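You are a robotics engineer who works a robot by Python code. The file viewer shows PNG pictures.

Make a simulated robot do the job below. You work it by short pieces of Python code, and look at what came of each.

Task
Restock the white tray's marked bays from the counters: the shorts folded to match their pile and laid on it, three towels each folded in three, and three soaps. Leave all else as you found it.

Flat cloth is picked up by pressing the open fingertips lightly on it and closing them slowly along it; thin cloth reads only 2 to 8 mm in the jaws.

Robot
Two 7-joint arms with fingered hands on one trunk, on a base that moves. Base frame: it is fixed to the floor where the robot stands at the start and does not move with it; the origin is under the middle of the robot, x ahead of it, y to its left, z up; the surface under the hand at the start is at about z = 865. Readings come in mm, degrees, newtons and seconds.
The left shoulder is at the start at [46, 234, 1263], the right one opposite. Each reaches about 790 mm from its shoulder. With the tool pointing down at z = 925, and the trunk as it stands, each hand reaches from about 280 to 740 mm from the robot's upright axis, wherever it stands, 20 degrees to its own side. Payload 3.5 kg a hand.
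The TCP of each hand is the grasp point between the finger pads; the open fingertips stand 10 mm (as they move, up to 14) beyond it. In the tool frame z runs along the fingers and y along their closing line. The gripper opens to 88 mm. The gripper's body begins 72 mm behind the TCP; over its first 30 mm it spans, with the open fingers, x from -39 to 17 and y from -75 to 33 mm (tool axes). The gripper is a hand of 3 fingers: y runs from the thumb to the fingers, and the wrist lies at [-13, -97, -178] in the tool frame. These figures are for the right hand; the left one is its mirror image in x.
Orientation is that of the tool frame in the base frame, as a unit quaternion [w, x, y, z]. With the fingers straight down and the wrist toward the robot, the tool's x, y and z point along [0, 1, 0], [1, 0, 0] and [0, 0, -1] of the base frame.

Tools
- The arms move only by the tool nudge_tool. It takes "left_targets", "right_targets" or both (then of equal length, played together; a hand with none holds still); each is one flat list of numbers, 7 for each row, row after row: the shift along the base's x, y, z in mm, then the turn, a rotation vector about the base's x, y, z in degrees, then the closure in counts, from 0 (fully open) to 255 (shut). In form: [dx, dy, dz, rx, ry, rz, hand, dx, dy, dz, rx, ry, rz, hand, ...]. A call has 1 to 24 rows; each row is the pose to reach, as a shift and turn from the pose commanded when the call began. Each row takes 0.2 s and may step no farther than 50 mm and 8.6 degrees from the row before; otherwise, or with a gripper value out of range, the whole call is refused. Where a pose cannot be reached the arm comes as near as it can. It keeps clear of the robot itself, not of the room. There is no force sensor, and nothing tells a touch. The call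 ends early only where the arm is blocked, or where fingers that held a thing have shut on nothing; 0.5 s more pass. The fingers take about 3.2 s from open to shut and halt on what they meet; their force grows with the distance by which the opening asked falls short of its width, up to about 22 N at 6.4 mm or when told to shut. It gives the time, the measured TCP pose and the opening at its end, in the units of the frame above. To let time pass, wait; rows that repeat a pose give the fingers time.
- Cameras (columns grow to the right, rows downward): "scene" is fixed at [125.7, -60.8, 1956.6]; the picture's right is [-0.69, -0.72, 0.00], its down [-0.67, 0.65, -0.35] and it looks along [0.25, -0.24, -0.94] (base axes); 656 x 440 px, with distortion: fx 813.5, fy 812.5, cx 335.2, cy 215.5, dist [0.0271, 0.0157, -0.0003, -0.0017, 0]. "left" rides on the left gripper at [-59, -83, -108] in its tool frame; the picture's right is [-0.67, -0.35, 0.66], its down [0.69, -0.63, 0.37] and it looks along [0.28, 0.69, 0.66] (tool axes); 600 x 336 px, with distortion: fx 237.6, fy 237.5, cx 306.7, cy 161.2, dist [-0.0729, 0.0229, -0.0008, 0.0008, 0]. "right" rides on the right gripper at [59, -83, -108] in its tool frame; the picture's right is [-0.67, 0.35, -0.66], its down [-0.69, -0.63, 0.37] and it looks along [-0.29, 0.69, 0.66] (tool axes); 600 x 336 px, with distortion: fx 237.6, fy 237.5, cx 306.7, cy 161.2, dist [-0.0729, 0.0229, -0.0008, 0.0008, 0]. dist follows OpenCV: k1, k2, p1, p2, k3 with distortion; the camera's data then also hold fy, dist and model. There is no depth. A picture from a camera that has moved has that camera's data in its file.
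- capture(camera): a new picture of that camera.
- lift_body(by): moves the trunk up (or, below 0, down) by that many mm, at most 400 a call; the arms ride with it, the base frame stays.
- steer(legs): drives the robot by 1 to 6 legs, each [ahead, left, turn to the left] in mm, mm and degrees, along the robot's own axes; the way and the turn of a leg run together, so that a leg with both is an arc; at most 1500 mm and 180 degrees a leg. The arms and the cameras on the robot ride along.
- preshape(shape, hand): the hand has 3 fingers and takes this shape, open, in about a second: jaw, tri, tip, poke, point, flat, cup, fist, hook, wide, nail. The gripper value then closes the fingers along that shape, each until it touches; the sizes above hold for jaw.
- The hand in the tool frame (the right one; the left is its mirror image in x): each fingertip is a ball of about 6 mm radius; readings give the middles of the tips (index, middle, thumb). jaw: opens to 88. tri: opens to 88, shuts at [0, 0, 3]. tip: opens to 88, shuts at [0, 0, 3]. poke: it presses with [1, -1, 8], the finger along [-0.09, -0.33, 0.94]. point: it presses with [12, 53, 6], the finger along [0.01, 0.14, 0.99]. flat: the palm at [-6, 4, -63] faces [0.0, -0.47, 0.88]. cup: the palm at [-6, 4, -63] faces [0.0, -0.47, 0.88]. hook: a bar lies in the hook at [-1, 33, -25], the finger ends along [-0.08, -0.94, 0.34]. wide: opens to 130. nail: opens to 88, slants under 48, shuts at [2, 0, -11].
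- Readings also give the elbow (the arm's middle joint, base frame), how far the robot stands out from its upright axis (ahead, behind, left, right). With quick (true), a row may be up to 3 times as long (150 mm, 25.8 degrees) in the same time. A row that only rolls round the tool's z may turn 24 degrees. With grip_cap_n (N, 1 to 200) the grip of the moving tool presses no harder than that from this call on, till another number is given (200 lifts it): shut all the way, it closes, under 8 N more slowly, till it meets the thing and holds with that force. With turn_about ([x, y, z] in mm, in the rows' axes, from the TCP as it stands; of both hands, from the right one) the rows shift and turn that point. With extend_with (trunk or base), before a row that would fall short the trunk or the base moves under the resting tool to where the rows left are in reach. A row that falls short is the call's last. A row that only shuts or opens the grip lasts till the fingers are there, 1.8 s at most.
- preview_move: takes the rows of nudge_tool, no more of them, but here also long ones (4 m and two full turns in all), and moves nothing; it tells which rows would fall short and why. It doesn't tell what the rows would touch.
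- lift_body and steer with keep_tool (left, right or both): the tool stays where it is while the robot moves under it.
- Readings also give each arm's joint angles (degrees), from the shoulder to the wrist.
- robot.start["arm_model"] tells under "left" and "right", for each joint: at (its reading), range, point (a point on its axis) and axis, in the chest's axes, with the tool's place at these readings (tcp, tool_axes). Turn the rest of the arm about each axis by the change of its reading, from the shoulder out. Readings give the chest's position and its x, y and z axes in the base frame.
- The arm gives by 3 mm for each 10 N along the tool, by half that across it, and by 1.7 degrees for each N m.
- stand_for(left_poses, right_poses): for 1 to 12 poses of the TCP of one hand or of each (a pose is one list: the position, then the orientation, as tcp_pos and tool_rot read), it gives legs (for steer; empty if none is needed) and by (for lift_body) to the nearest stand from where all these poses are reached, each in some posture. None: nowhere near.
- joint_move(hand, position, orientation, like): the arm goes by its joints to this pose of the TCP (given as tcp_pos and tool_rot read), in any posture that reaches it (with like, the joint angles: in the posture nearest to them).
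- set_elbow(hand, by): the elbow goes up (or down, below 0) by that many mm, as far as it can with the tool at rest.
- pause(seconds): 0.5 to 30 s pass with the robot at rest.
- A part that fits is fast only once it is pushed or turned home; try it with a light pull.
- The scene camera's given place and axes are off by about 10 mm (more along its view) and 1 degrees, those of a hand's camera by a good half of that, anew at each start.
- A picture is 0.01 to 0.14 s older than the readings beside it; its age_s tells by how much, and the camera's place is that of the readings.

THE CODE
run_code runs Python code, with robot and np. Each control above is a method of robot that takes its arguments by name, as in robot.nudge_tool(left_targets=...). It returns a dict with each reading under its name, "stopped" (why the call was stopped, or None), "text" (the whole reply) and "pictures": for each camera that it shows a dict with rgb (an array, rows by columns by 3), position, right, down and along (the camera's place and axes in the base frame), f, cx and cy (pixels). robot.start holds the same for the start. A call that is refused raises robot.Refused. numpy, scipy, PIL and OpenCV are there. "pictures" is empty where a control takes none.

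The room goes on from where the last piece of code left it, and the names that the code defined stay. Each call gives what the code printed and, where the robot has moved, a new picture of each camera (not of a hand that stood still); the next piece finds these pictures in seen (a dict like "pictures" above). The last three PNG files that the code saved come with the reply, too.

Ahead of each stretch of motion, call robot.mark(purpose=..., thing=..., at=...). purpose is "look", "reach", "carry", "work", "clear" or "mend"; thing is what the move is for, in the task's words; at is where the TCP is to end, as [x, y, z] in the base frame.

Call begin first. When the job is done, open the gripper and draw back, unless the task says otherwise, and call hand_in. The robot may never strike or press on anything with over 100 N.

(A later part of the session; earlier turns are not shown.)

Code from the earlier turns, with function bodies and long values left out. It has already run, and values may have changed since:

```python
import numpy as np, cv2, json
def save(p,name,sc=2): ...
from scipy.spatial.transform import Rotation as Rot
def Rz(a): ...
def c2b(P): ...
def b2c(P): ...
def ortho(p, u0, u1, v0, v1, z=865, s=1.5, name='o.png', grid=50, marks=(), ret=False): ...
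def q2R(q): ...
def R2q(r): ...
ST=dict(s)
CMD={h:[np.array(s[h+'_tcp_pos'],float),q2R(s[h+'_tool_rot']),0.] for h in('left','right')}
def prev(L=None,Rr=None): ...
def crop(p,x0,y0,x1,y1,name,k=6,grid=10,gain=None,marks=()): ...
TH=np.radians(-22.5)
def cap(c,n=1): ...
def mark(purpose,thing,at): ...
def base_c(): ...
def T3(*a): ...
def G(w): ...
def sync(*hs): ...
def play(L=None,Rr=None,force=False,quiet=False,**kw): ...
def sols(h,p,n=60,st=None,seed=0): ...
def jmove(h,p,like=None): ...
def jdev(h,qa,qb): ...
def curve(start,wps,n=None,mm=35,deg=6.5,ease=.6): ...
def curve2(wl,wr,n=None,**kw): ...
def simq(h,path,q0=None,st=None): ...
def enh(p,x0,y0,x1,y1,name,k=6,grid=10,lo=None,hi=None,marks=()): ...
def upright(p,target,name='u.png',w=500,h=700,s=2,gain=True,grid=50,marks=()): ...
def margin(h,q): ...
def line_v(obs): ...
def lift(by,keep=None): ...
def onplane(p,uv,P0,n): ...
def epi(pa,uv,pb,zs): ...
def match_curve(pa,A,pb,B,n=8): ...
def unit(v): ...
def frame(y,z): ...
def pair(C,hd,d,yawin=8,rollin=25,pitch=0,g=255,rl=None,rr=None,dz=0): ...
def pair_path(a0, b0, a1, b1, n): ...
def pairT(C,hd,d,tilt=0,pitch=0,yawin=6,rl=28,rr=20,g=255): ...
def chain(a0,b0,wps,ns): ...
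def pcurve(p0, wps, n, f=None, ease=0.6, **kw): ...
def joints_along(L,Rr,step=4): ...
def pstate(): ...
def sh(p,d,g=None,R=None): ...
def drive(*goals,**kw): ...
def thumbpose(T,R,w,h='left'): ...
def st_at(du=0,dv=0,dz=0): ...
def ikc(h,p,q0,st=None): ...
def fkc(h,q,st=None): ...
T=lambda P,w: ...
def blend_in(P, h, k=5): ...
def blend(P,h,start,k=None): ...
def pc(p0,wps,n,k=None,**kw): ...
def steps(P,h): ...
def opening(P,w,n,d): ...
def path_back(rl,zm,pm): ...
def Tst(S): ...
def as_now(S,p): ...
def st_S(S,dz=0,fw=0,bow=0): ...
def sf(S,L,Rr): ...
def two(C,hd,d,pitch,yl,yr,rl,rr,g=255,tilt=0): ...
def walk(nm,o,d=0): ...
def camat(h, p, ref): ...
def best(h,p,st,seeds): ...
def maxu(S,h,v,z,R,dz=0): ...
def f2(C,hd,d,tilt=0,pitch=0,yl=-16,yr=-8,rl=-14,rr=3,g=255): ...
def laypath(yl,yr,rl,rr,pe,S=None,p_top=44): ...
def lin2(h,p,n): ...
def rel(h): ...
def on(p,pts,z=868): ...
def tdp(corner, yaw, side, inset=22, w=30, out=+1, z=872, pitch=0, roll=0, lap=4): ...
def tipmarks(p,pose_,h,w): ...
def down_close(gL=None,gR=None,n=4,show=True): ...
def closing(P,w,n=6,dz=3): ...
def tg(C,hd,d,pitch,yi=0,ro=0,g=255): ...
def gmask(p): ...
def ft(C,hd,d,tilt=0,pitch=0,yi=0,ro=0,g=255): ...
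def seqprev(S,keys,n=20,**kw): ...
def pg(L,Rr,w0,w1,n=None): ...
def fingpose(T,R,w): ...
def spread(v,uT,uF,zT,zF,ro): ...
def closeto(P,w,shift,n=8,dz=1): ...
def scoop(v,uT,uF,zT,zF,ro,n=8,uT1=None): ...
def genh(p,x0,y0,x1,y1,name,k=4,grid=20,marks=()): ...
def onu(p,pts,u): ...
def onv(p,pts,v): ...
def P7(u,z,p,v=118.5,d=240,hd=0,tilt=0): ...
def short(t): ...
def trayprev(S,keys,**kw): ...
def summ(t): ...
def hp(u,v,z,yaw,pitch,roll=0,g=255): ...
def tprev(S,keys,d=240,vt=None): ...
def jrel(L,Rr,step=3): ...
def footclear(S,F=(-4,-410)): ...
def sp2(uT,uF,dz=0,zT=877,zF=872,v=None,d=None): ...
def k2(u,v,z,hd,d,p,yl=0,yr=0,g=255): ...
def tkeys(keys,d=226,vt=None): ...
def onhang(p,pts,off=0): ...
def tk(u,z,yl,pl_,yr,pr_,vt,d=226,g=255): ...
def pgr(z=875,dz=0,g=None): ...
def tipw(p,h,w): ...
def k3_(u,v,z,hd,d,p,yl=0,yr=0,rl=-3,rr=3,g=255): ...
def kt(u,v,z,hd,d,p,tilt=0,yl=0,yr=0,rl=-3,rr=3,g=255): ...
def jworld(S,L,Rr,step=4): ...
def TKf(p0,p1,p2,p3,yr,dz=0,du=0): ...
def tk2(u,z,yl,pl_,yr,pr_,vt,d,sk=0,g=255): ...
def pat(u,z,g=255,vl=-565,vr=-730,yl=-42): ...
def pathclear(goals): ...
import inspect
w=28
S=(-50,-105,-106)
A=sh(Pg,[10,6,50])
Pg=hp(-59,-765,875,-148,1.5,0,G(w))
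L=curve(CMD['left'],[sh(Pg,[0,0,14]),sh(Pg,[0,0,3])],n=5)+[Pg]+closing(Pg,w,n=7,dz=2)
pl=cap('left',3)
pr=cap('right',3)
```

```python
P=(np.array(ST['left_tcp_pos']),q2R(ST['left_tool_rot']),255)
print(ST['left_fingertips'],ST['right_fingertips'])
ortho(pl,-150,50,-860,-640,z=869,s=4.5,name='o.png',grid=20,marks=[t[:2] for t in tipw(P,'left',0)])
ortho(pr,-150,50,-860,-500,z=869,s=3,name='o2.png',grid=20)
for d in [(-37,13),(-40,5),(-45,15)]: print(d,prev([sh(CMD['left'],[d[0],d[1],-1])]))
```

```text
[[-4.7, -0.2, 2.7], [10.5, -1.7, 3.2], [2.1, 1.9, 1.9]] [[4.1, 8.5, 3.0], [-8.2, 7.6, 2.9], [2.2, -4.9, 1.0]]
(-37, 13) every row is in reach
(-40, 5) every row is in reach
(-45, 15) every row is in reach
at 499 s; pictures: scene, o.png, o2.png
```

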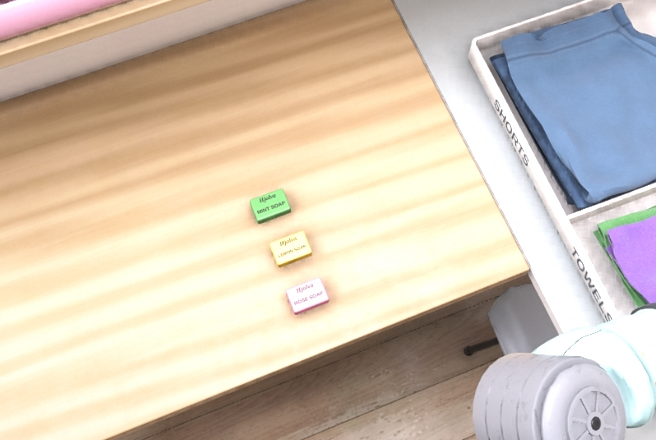

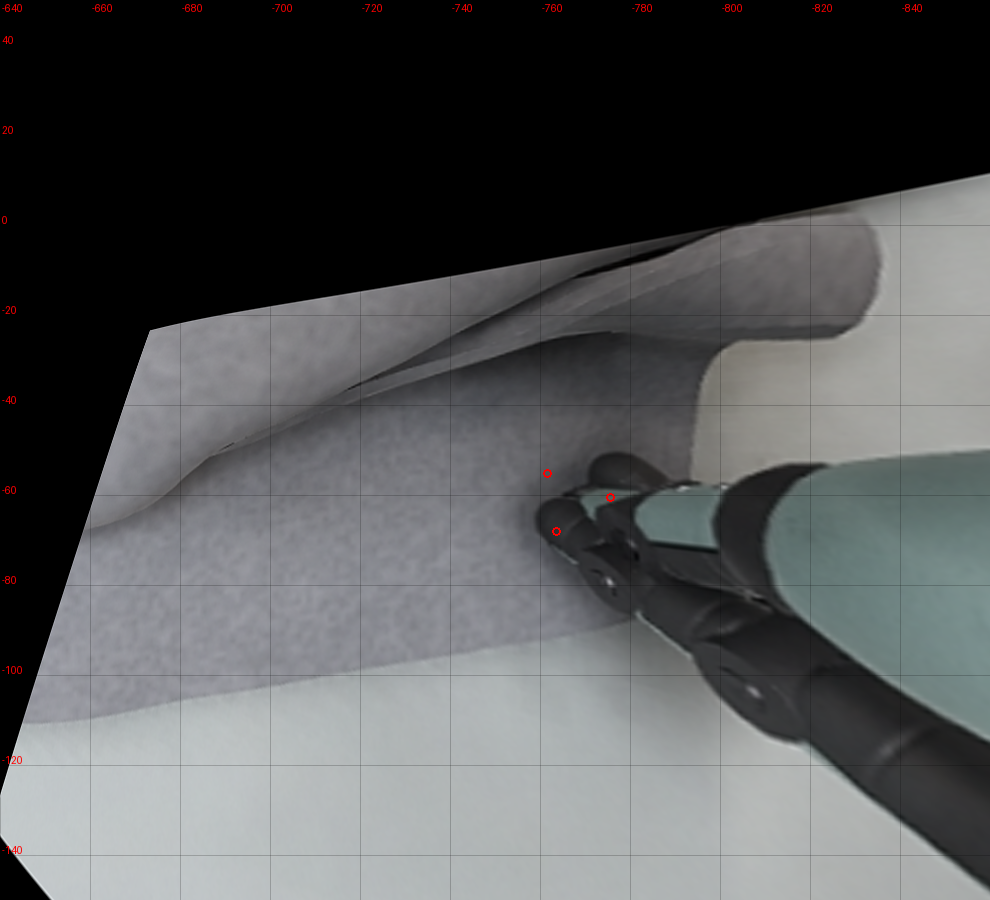

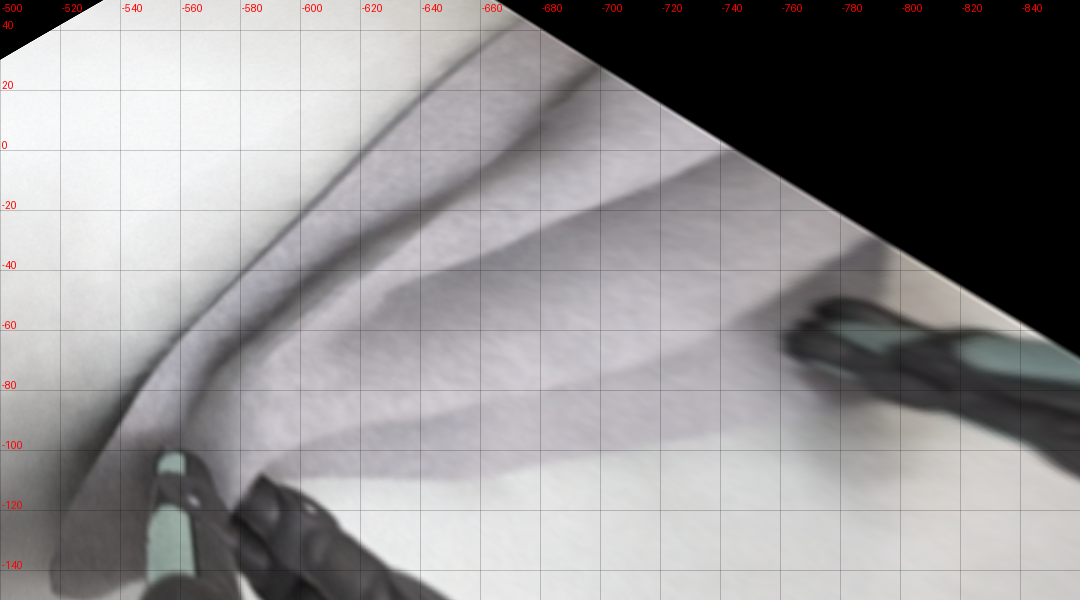

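```python
E=sh(CMD['left'],[-42,10,-1.5])
L=curve(CMD['left'],[sh(CMD['left'],[-4,1,-1.5]),E],n=5)
mark('mend','grey towel',E[0])
play(L)
pl=cap('left',3);save(pl,'l.png');pr=cap('right',3)
P=(np.array(ST['left_tcp_pos']),q2R(ST['left_tool_rot']),255)
ortho(pl,-170,30,-860,-640,z=869,s=4.5,name='o.png',grid=20,marks=[t[:2] for t in tipw(P,'left',0)])
ortho(pr,-170,30,-860,-500,z=869,s=3,name='o2.png',grid=20)
```

```text
t=500.0 left c=[ -99.  -755.3  876.9] err=[ 2.  -0.3  1.4] 0.2deg w=0.0 q=[68, 31, -75, 46, 108, -40, -14]
   right c=[ -84.6 -549.3  903.1] err=[0.3 0.2 0.2] 0.2deg w=6.2 q=[76, 10, -87, 87, 66, -100, 136]
at 500 s; pictures: scene, left, l.png, o.png, o2.png
```

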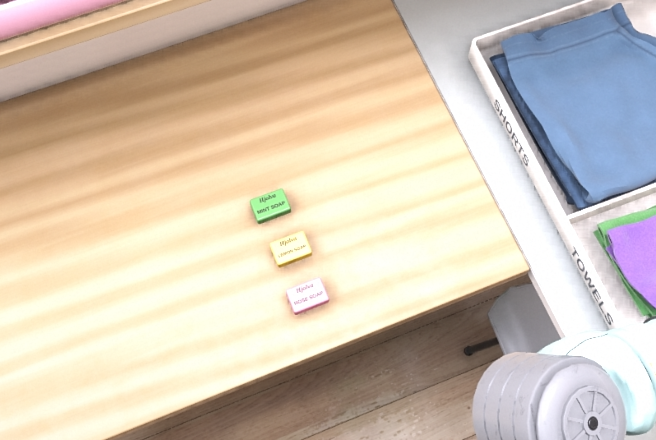

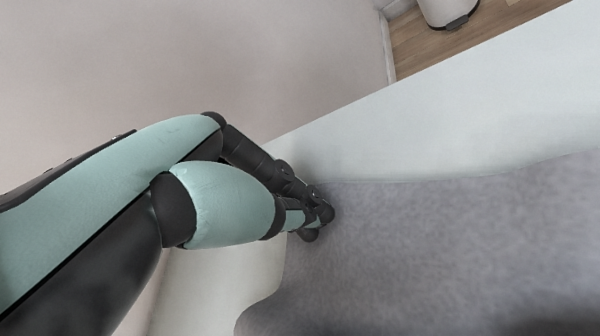

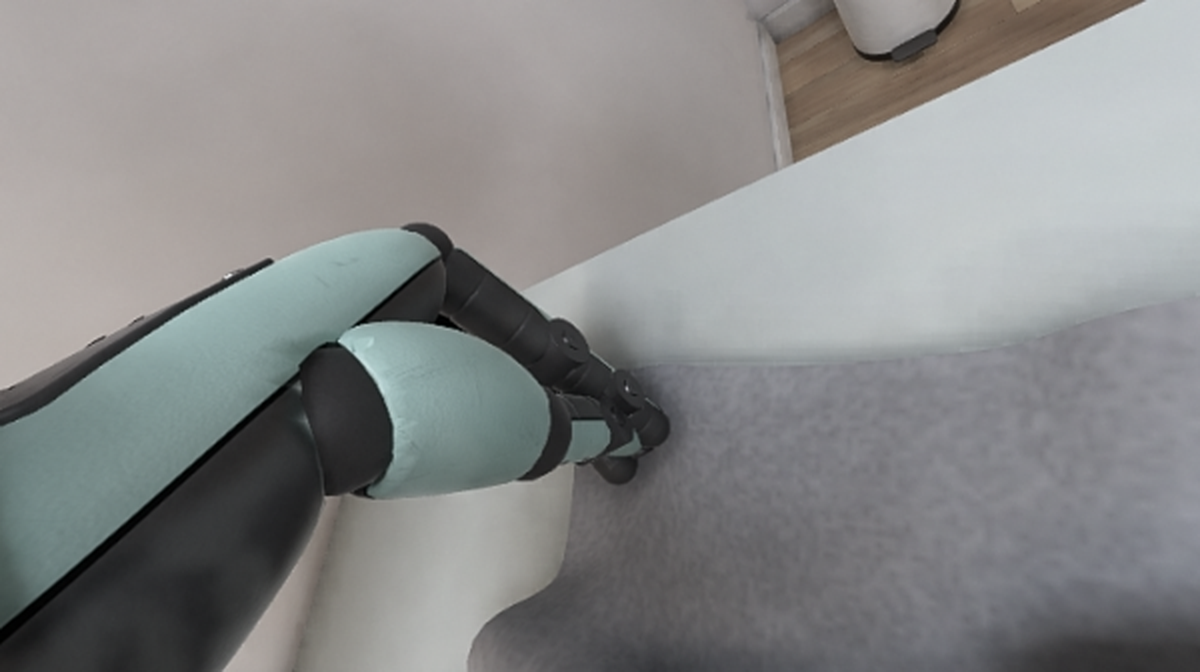

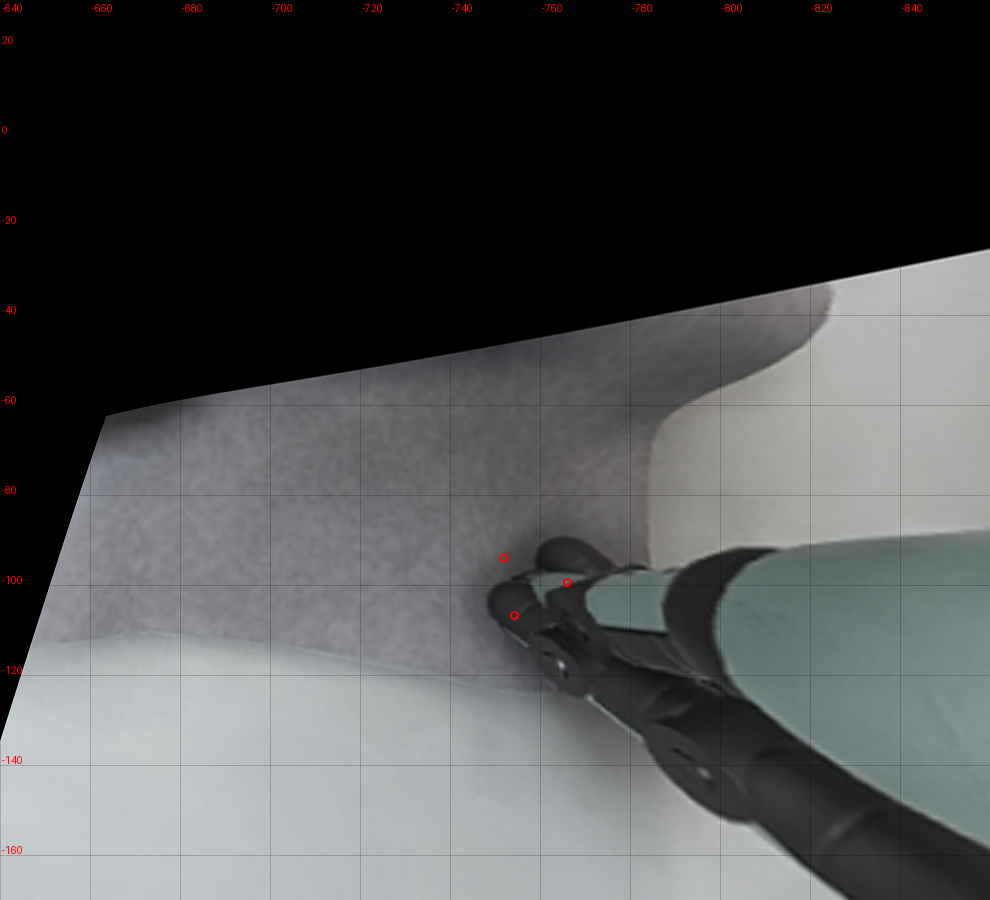

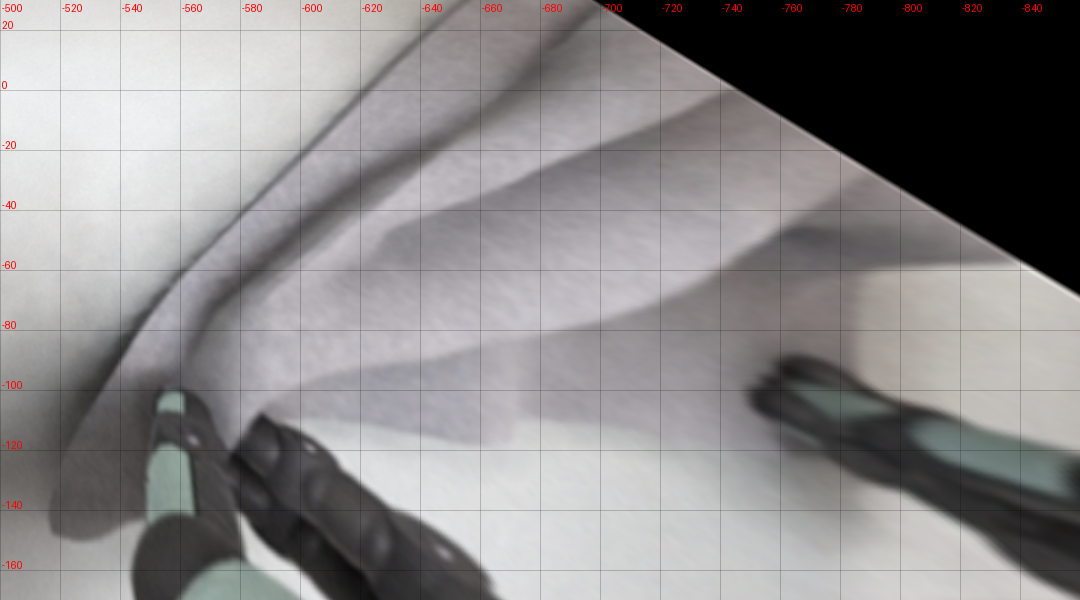

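```python
w=42
Pg=hp(-85,-750,874.5,-154,2,0,G(w))
print(tipw(Pg,'left',w))
P=CMD['left']
L=curve(CMD['left'],[sh(P,[3,1,16]),hp(-90,-752,896,-151,2,0,G(w*.7)),sh(Pg,[0,0,15]),sh(Pg,[0,0,4])],n=10)+[Pg,Pg]
mark('mend','grey towel',Pg[0])
L+=closing(Pg,w,n=10,dz=1)
play(L)
print(ST['left_fingertips'])
pl=cap('left',3);save(pl,'l.png');pr=cap('right',3);save(pr,'r.png')
```

```text
[[-111.5 -757.4  872.9]
 [-105.4 -770.   872.4]
 [ -60.8 -738.2  871.6]]
t=505.9 left c=[ -86.2 -750.2  876.7] err=[-1.2 -0.2  1.2] 0.3deg w=8.2 q=[66, 33, -70, 47, 112, -43, -24]
   right c=[ -85.  -549.5  903. ] err=[-0.   0.1  0.1] 0.2deg w=6.2 q=[76, 10, -87, 87, 67, -100, 136]
[[-6.1, 8.9, 3.9], [8.7, 9.8, 2.4], [-0.6, -4.8, 1.3]]
at 506 s; pictures: scene, left, l.png, r.png
```

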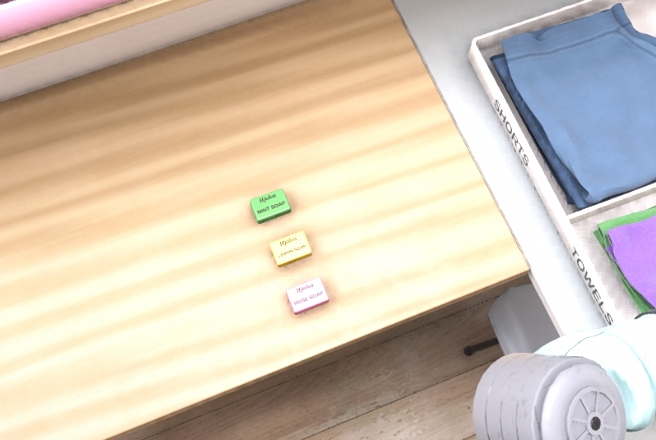

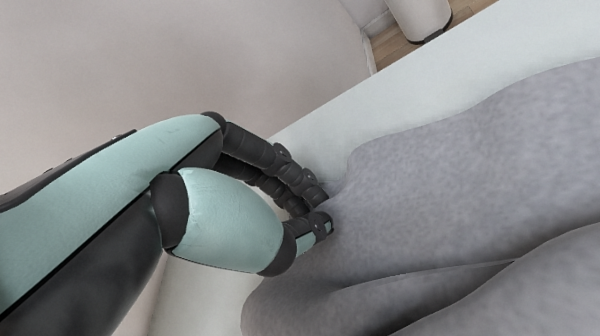

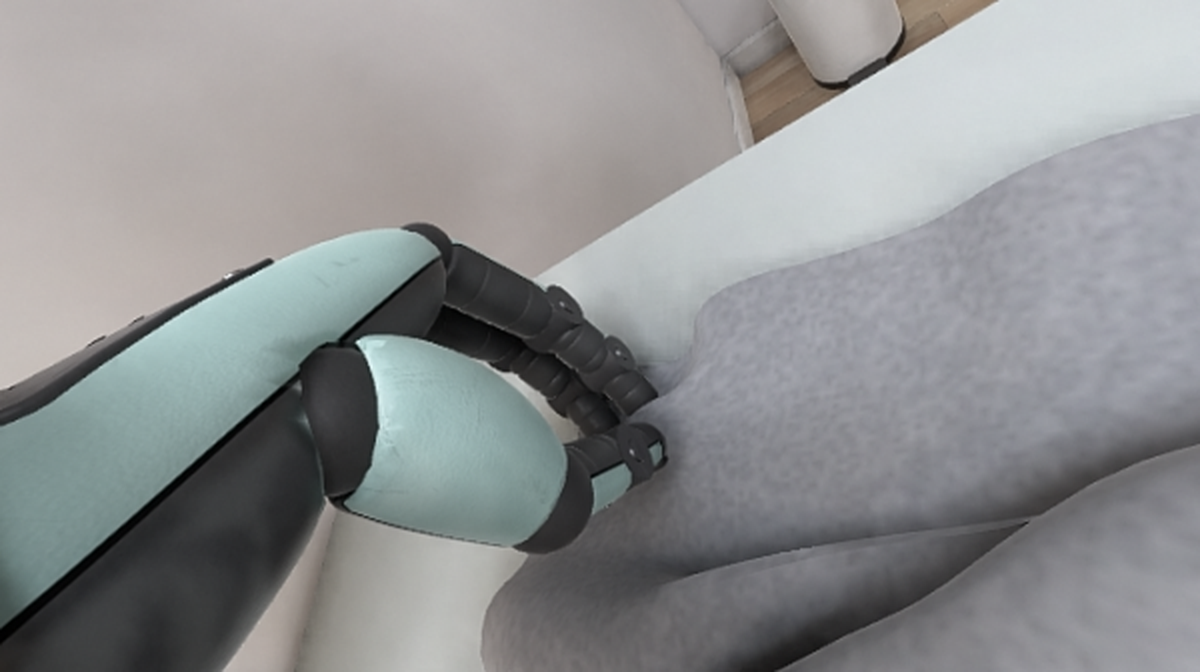

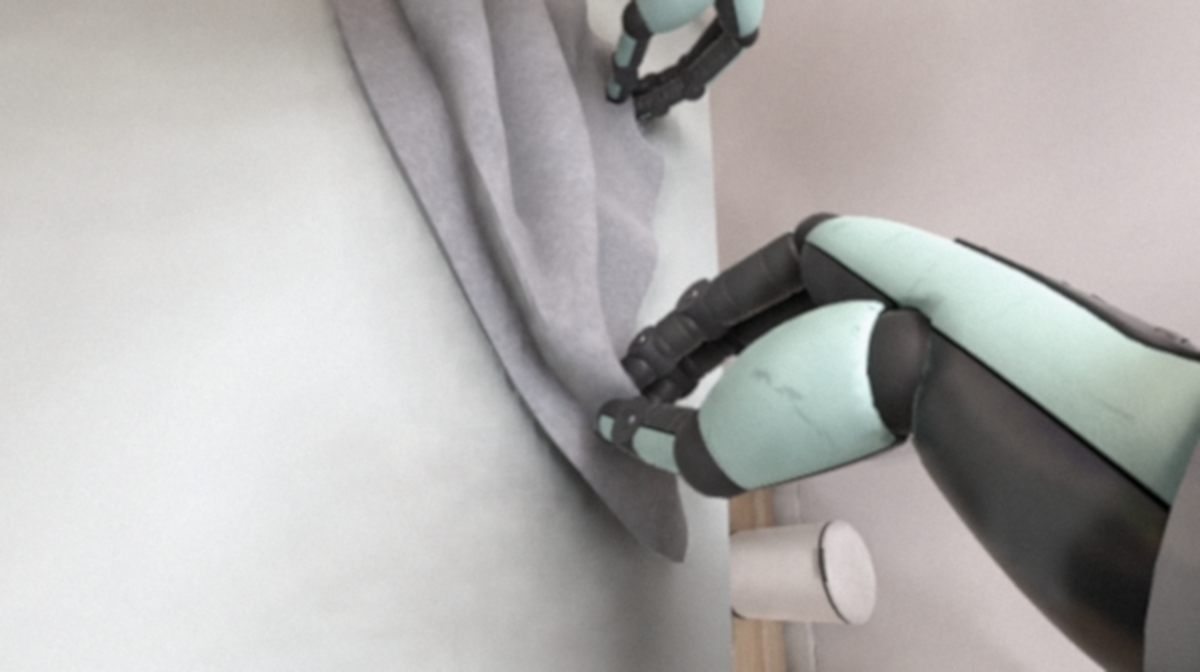

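```python
def show(ws):
    for k in ws:
        o=[]
        for p in k:
            M=(Rot.from_matrix(Rz(TH)).inv()*p[1]).as_matrix()
            o.append('%s yaw %.0f pitch %.0f'%(b2c(p[0]).round(),np.degrees(np.arctan2(-M[0,0],M[1,0])),np.degrees(np.arcsin(M[2,1]))))
        print('  ',o)
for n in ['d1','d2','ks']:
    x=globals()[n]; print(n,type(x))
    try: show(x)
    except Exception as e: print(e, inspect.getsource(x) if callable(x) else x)
b=base_c();print(b)
def rel(f,l): 
    a=np.radians(b[2]);return b[0]+f*np.cos(a)-l*np.sin(a),b[1]+f*np.sin(a)+l*np.cos(a)
print(rel(430,0))
ks=[kt(-88,-645,935,-176,212,3,0,22,60,0,1),kt(-110,-610,1040,-155,216,8,0,15,42),kt(-145,-555,1200,-125,220,22,0,2,18),kt(*rel(430,0),1350,b[2],222,36,0,-6,6)]
show(ks)
L,Rr=curve2([k[0] for k in ks],[k[1] for k in ks],n=22)
print(len(L),prev(L,Rr));jrel(L,Rr,step=4)
print([round(np.linalg.norm(a[0]-c[0])) for a,c in zip(L,Rr)])
```

```text
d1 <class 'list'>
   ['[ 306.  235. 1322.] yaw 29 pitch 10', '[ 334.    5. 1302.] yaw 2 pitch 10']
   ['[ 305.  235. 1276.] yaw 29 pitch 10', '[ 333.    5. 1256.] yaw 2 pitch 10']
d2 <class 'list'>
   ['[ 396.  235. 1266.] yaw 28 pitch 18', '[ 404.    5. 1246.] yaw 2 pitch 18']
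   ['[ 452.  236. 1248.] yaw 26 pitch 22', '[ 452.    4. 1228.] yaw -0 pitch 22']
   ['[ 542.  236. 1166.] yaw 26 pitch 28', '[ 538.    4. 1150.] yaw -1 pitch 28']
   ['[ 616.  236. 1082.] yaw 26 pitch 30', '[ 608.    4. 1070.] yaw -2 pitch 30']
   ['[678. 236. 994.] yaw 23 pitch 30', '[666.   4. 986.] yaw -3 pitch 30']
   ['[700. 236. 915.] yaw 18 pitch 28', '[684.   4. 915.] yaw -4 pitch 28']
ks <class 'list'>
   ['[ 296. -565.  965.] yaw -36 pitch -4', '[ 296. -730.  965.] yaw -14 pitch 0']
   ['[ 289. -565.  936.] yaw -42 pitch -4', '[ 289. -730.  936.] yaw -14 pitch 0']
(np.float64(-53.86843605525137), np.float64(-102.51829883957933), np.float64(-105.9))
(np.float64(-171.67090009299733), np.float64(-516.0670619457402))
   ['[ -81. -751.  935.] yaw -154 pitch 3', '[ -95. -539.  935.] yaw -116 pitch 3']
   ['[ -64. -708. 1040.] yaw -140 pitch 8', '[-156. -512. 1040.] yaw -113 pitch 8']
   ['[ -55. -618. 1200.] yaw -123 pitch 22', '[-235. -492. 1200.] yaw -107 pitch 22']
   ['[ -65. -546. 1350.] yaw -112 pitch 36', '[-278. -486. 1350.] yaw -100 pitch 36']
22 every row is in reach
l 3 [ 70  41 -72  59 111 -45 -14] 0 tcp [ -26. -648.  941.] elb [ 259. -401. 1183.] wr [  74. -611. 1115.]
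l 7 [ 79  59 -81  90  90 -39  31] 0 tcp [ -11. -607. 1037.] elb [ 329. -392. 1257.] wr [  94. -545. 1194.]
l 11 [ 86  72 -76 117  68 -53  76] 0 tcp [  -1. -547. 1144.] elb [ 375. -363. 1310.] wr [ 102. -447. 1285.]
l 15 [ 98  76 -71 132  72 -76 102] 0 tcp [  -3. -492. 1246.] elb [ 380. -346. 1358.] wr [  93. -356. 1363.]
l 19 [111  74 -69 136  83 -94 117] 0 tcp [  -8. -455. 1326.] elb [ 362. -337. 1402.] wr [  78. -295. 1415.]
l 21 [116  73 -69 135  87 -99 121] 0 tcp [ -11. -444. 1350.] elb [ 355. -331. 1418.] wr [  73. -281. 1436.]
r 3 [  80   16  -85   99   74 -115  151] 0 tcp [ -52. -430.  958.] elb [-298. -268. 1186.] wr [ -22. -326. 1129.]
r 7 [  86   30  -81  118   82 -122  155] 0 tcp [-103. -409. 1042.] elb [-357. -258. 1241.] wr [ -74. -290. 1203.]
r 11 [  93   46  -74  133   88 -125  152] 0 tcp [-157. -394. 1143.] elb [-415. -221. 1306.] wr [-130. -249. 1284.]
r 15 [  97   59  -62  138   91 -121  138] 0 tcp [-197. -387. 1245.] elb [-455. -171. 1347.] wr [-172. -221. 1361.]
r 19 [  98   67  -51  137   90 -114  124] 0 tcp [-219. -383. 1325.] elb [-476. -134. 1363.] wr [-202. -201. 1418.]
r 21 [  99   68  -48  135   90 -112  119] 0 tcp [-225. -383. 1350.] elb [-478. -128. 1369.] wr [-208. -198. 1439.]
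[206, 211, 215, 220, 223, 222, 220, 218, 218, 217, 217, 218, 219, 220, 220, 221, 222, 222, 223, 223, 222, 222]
at 506 s; pictures: scene
```

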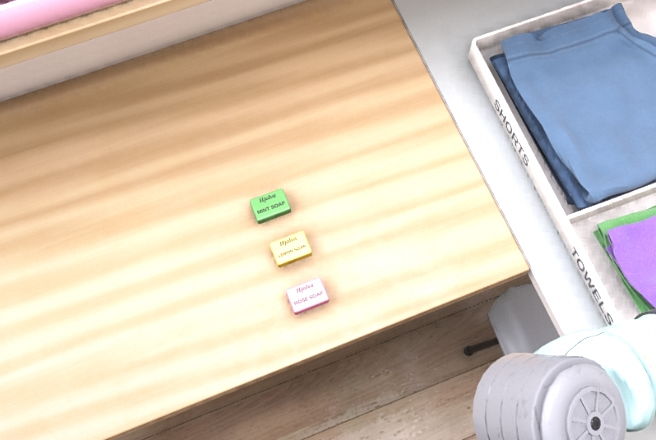

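```python
ks=[kt(-88,-645,935,-176,212,3,0,22,60,0,1),kt(-110,-605,1040,-155,216,8,0,15,42),kt(-143,-545,1200,-125,218,19,0,4,18),kt(*rel(405,0),1350,b[2],220,28,0,0,2)]
L,Rr=curve2([k[0] for k in ks],[k[1] for k in ks],n=22)
print(len(L),prev(L,Rr));jrel(L,Rr,step=11)
mark('carry','grey towel',(ks[-1][0][0]+ks[-1][1][0])/2)
play(L,Rr)
pl=cap('left',2);save(pl,'l.png');pr=cap('right',2);save(pr,'r.png')
print(pathclear([(-38,115,0)]))
print(pathclear([(-60,-20,-75),(-38,115,0)]))
```

```text
22 every row is in reach
l 10 [ 85  70 -78 113  72 -51  69] 0 tcp [  -3. -555. 1119.] elb [ 368. -369. 1303.] wr [ 100. -464. 1267.]
l 21 [ 126   71  -74  133  104 -106  127] 0 tcp [  -5. -420. 1350.] elb [ 342. -316. 1449.] wr [  60. -261. 1459.]
r 10 [  92   42  -76  130   89 -125  154] 0 tcp [-142. -391. 1117.] elb [-401. -233. 1294.] wr [-116. -259. 1267.]
r 21 [ 106   67  -51  133  107 -120  127] 0 tcp [-217. -359. 1350.] elb [-465. -129. 1393.] wr [-193. -192. 1459.]
t=511.0 left c=[ -61.1 -520.5 1350.9] err=[-2.   1.7  0.9] 0.4deg w=7.2 q=[126, 71, -73, 133, 104, -106, 128]
   right c=[-270.6 -462.1 1351.3] err=[ 0.1 -0.2  1.3] 0.2deg w=6.0 q=[107, 67, -51, 133, 108, -121, 127]
[([-30, -82, -93], 81, 215, 153), ([-11, -57, -79], 105, 179, 157), ([2, -29, -66], 106, 146, 158), ([8, 2, -53], 95, 131, 172), ([7, 34, -40], 137, 135, 198), ([-2, 64, -26], 206, 159, 235), ([-17, 92, -13], 267, 200, 280), ([-38, 115, 0], 308, 257, 333)]
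[([-52, -92, -102], 54, 217, 119), ([-51, -82, -98], 72, 224, 139), ([-51, -71, -94], 89, 233, 160), ([-51, -61, -90], 104, 243, 181), ([-52, -50, -87], 117, 237, 183), ([-54, -40, -83], 130, 230, 183), ([-57, -30, -79], 140, 224, 183), ([-60, -20, -75], 149, 221, 184), ([-48, -6, -66], 146, 195, 179), ([-38, 9, -56], 130, 178, 182), ([-31, 26, -47], 119, 170, 191), ([-26, 44, -38], 142, 170, 208), ([-25, 62, -28], 188, 179, 231), ([-26, 80, -19], 238, 197, 260), ([-31, 98, -9], 279, 223, 294), ([-38, 115, 0], 308, 257, 333)]
at 511 s; pictures: scene, right, left, l.png, r.png
```

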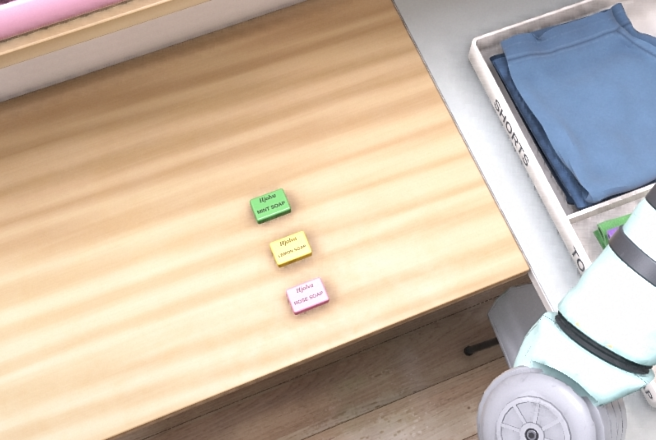

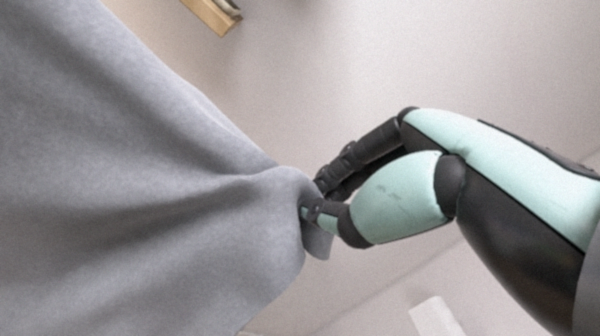

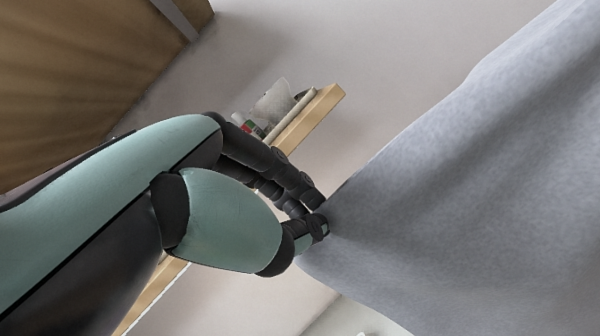

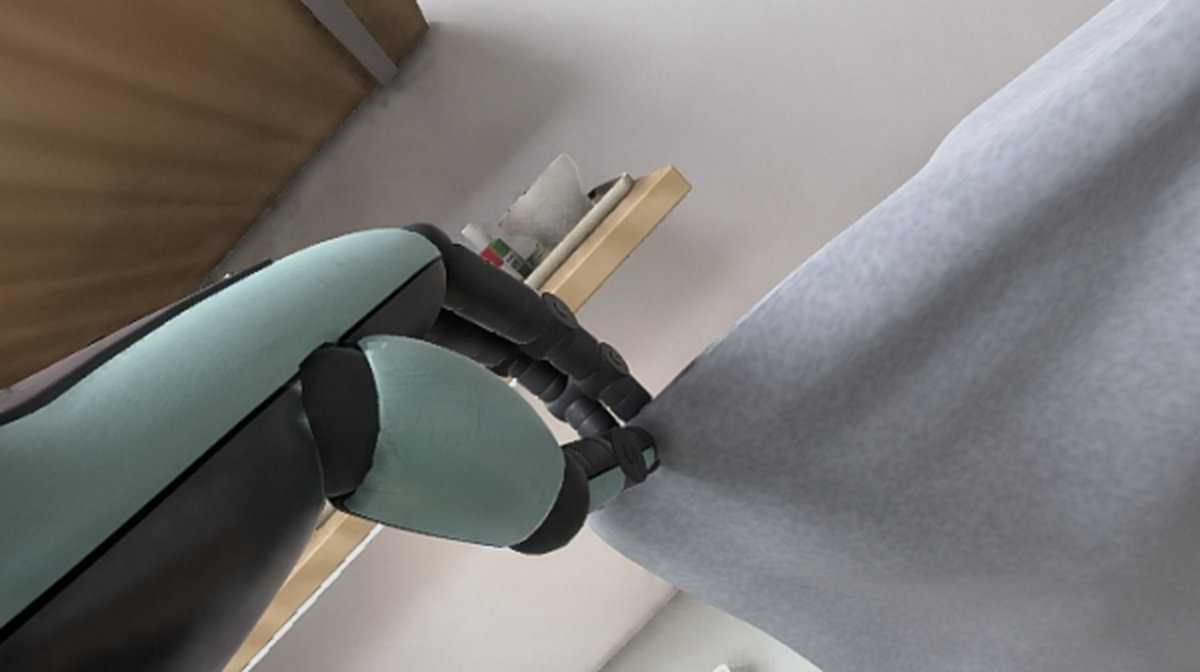

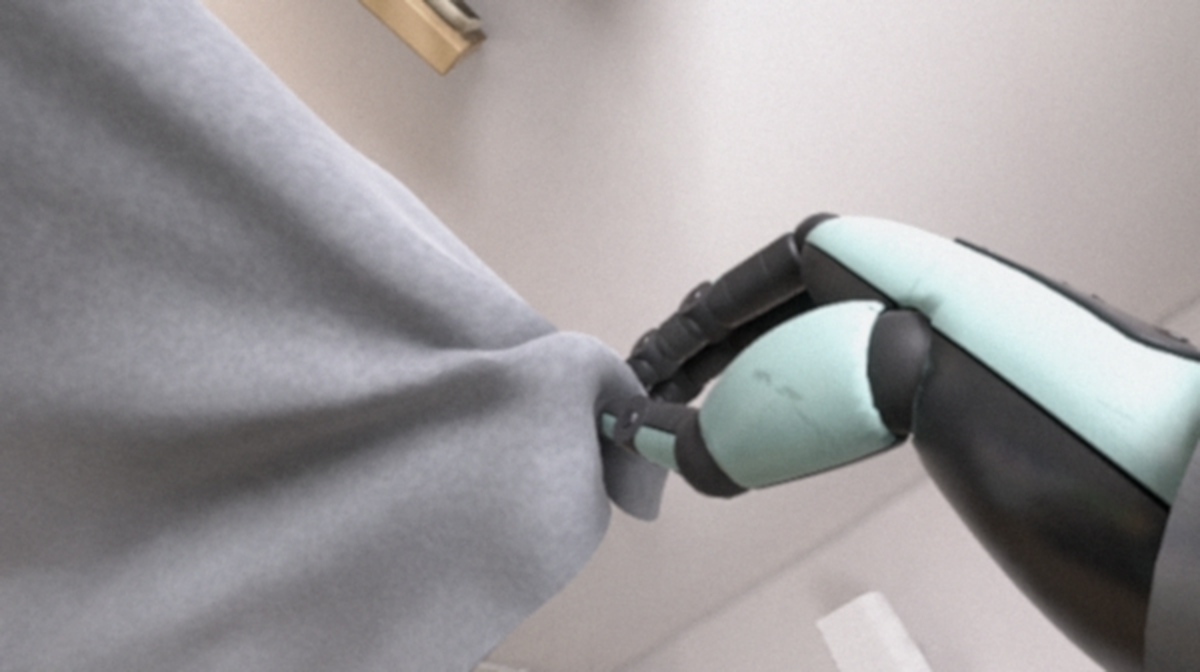

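```python
c=b2c(pl['position']);print(c)
for n,px in dict(a=(213,12),b=(0,195),c=(100,140),brk=(192,40),shelf_end=(345,93)).items():
    X=onv(pl,[px],-975); d=X-c; print(n,'on wall v=-975',X.round(),'dir',(d/np.linalg.norm(d)).round(2))
print(T3((pl,(345,93)),(pr,(222,36))))
print(b2c(ST['left_elbow']),b2c(ST['right_elbow']))
```

```text
[ -83.2 -406.5 1409.8]
a on wall v=-975 [[-167. -975. 1621.]] dir [[-0.1 -0.9  0.3]]
b on wall v=-975 [[ 430. -975. 1688.]] dir [[ 0.6 -0.7  0.3]]
c on wall v=-975 [[ 202. -975. 1618.]] dir [[ 0.4 -0.8  0.3]]
brk on wall v=-975 [[ -93. -975. 1614.]] dir [[-0.  -0.9  0.3]]
shelf_end on wall v=-975 [[-258. -975. 1294.]] dir [[-0.3 -0.9 -0.2]]
(array([-170.1, -689.6, 1352.7]), array([0.6, 0.6]))
[ 285.1 -416.6 1451. ] [-520.2 -228.5 1397. ]
at 511 s; pictures: none, as the robot has not moved
```

```python
mark('carry','grey towel',c2b([367,115,1350]))
r=drive((-38,115,0))
ps=cap('scene',3);save(ps,'s.png');pl=cap('left',2);save(pl,'l.png');pr=cap('right',2);save(pr,'r.png')
```

```text
drive [[-190.0, 166.0, 106.0]] -> [-37.1 115.5   0.8] None
t=517.3 left c=[ 367.5  227.1 1350.3] err=[0. 0. 0.] 0.0deg w=1.0 q=[126, 71, -73, 133, 104, -106, 128]
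   right c=[ 371.     9.  1350.3] err=[0. 0. 0.] 0.0deg w=6.0 q=[107, 67, -51, 133, 108, -121, 128]
at 518 s; pictures: scene, right, left, s.png, l.png, r.png
```

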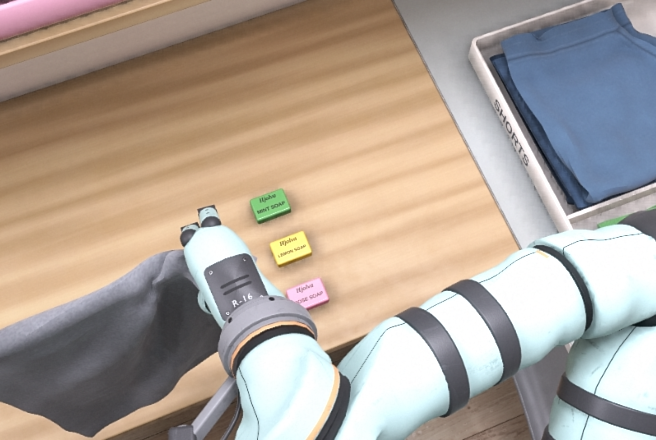

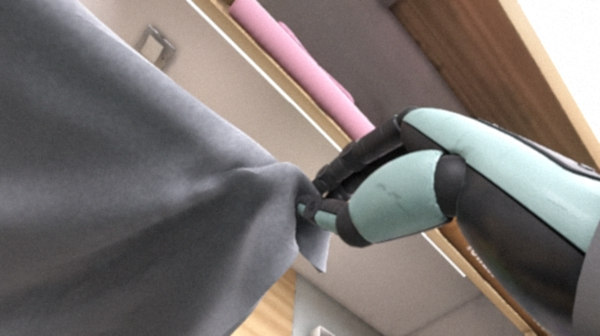

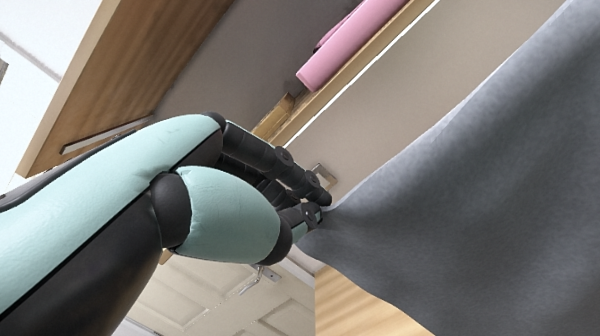

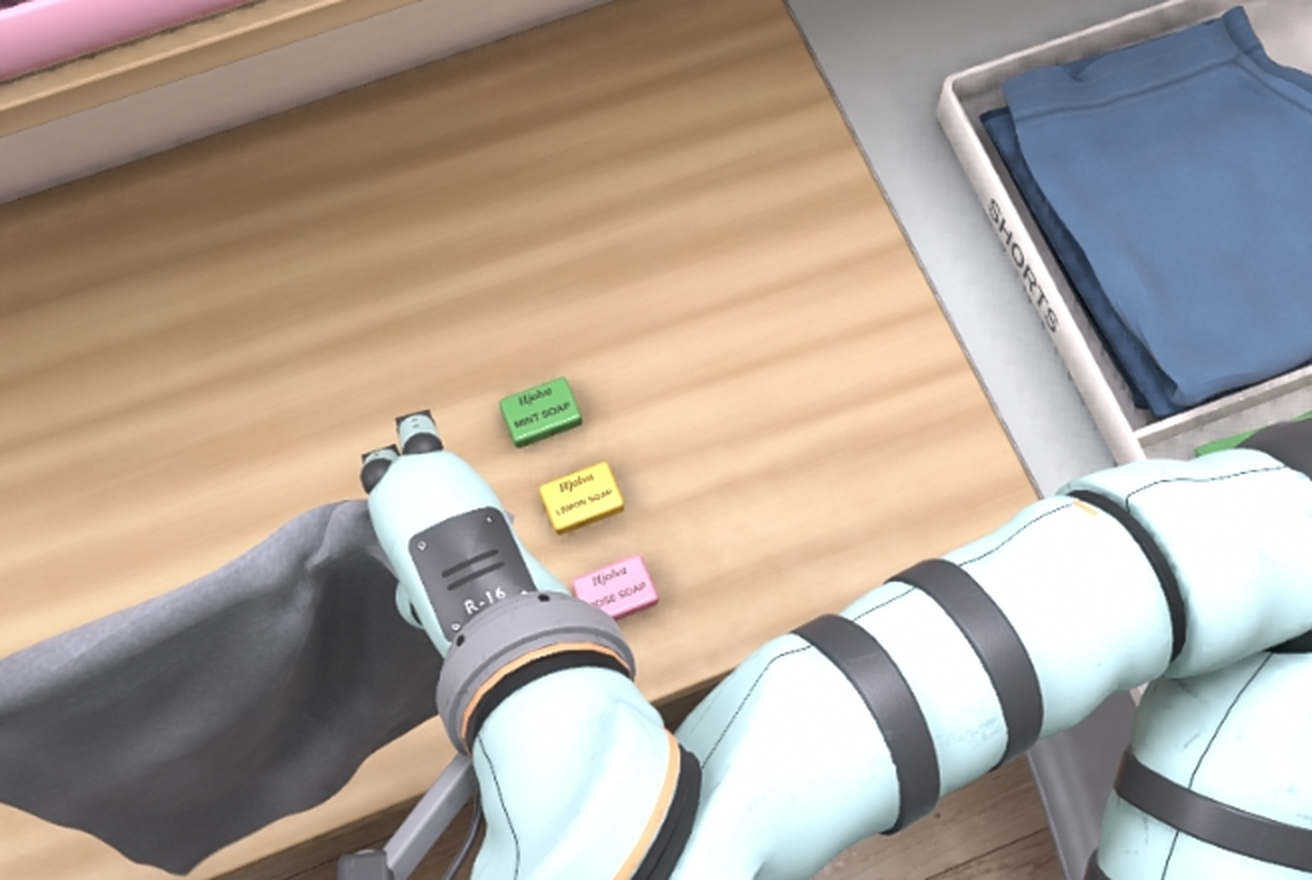

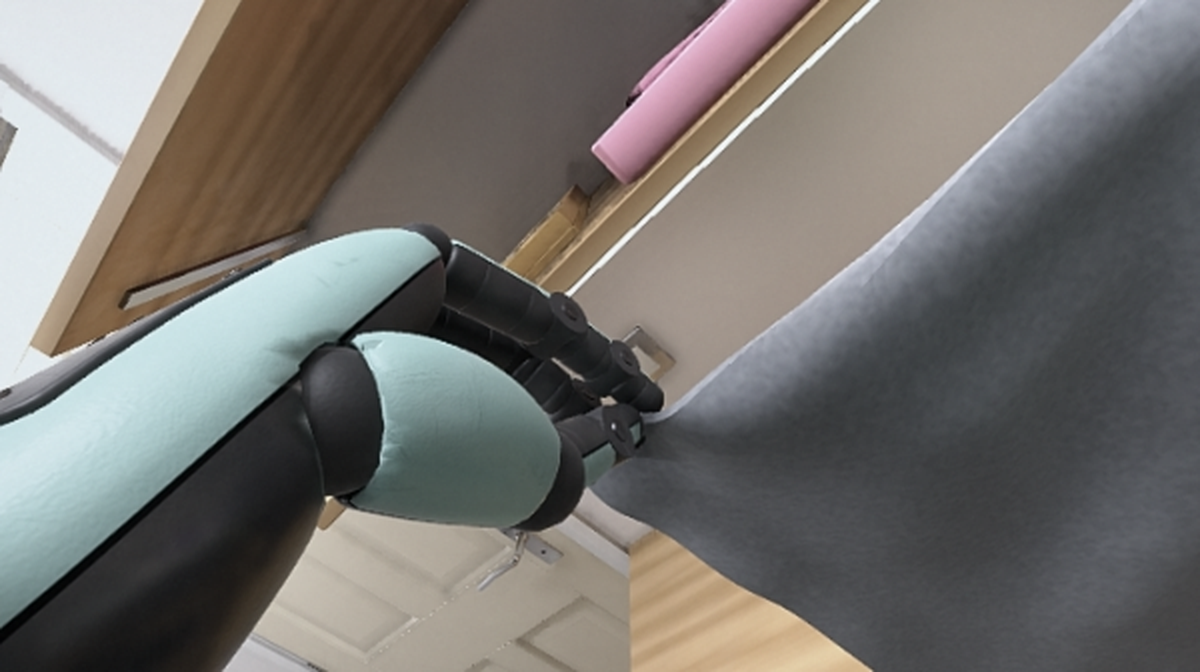

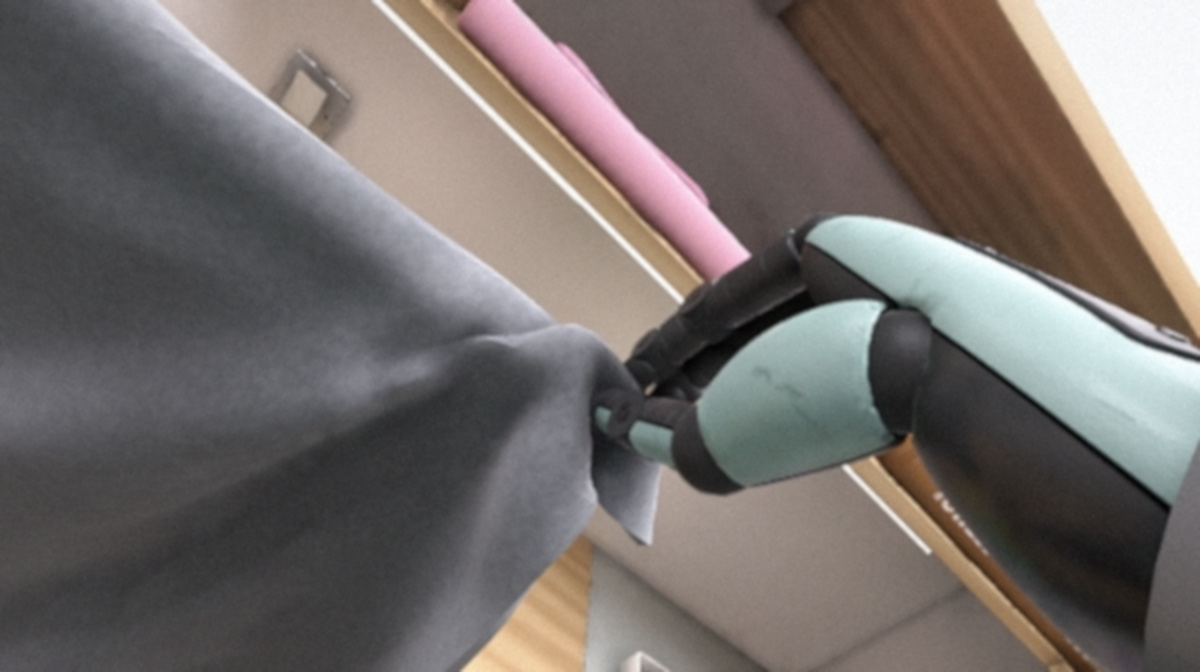

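```python
print(ST['left_fingertips'],ST['right_fingertips'])
for z in (900,930,960): print(z,on(ps,[(92,436),(135,415),(165,397),(185,372),(218,335)],z).round().tolist())
crop(pl,260,160,380,280,'c.png',k=8,gain=1.8)
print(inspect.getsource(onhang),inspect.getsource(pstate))
```

```text
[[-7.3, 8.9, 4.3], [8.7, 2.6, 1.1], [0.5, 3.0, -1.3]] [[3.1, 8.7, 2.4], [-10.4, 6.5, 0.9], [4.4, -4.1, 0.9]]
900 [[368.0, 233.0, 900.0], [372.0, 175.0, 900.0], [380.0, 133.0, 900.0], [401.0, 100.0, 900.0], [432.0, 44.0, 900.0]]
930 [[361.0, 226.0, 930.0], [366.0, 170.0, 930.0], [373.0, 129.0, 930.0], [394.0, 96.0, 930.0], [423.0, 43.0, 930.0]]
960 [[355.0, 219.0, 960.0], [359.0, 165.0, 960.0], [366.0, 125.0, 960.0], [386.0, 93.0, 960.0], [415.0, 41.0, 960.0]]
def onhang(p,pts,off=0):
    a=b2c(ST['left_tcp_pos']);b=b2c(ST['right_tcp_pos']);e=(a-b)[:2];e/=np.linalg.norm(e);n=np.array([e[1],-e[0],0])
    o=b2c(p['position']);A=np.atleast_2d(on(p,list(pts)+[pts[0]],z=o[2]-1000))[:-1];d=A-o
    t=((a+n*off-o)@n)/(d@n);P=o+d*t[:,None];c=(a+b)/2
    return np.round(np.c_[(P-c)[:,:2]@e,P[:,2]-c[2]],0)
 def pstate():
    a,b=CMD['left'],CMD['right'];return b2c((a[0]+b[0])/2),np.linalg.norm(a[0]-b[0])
at 518 s; pictures: c.png
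```

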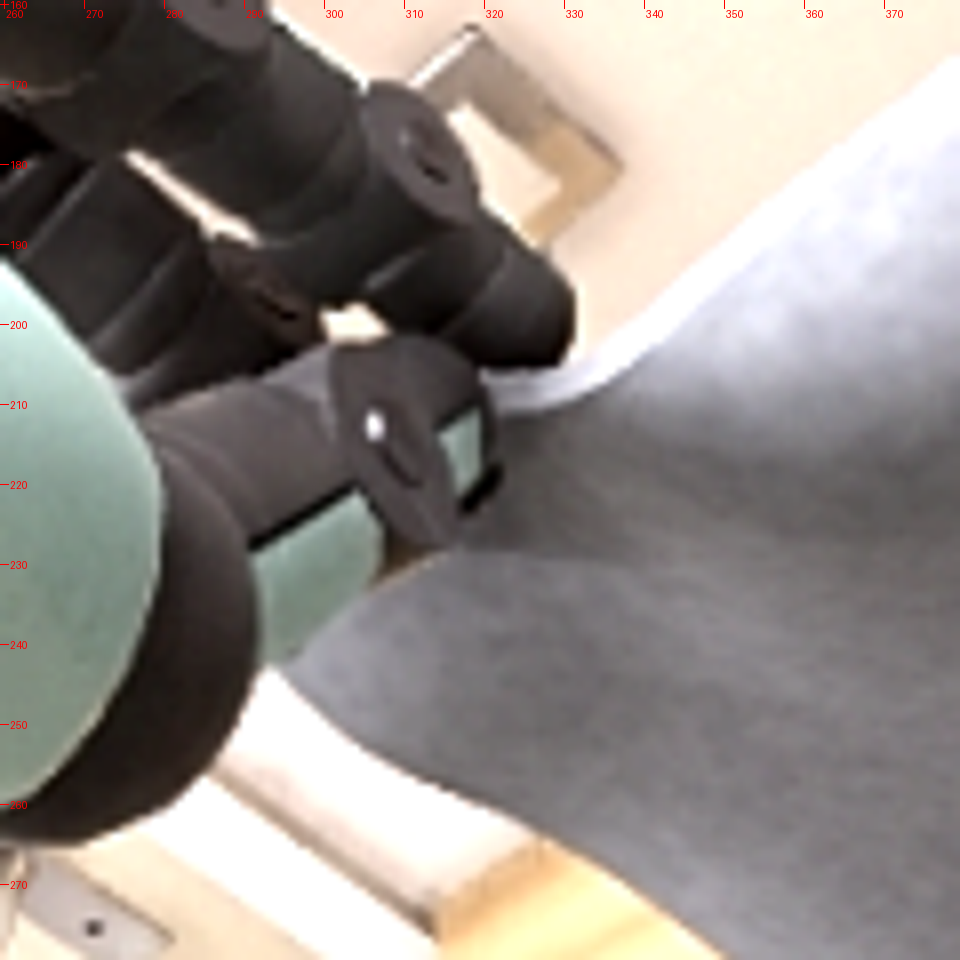

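```python
ps=cap('scene',3);crop(ps,0,220,330,440,'c.png',k=4,grid=20)
r=robot.capture(camera='left'); print(r.get('left_grip_width'),r.get('clock'))
d1=[kt(335,120,1335,0,214,20,0,4,0),kt(312,120,1300,0,214,14,0,6,0),kt(312,120,1262,0,214,14,0,6,0)]
L,Rr=curve2([k[0] for k in d1],[k[1] for k in d1],n=8)
print(prev(L,Rr));jrel(L,Rr,step=4)
```

```text
None None
every row is in reach
l 3 [ 131   70  -76  135  119 -109  135] 0 tcp [ 360.  112. 1323.] elb [ 197.  407. 1465.] wr [ 212.  120. 1462.]
l 7 [ 128   68  -80  142  115 -107  143] 0 tcp [ 349.  112. 1262.] elb [ 212.  401. 1457.] wr [ 209.  118. 1412.]
r 3 [ 114   68  -56  136  123 -122  137] 0 tcp [ 359. -102. 1322.] elb [ 243. -406. 1420.] wr [ 213. -123. 1461.]
r 7 [ 109   67  -59  143  119 -120  143] 0 tcp [ 349. -102. 1262.] elb [ 255. -408. 1402.] wr [ 211. -124. 1412.]
at 520 s; pictures: scene, c.png
```

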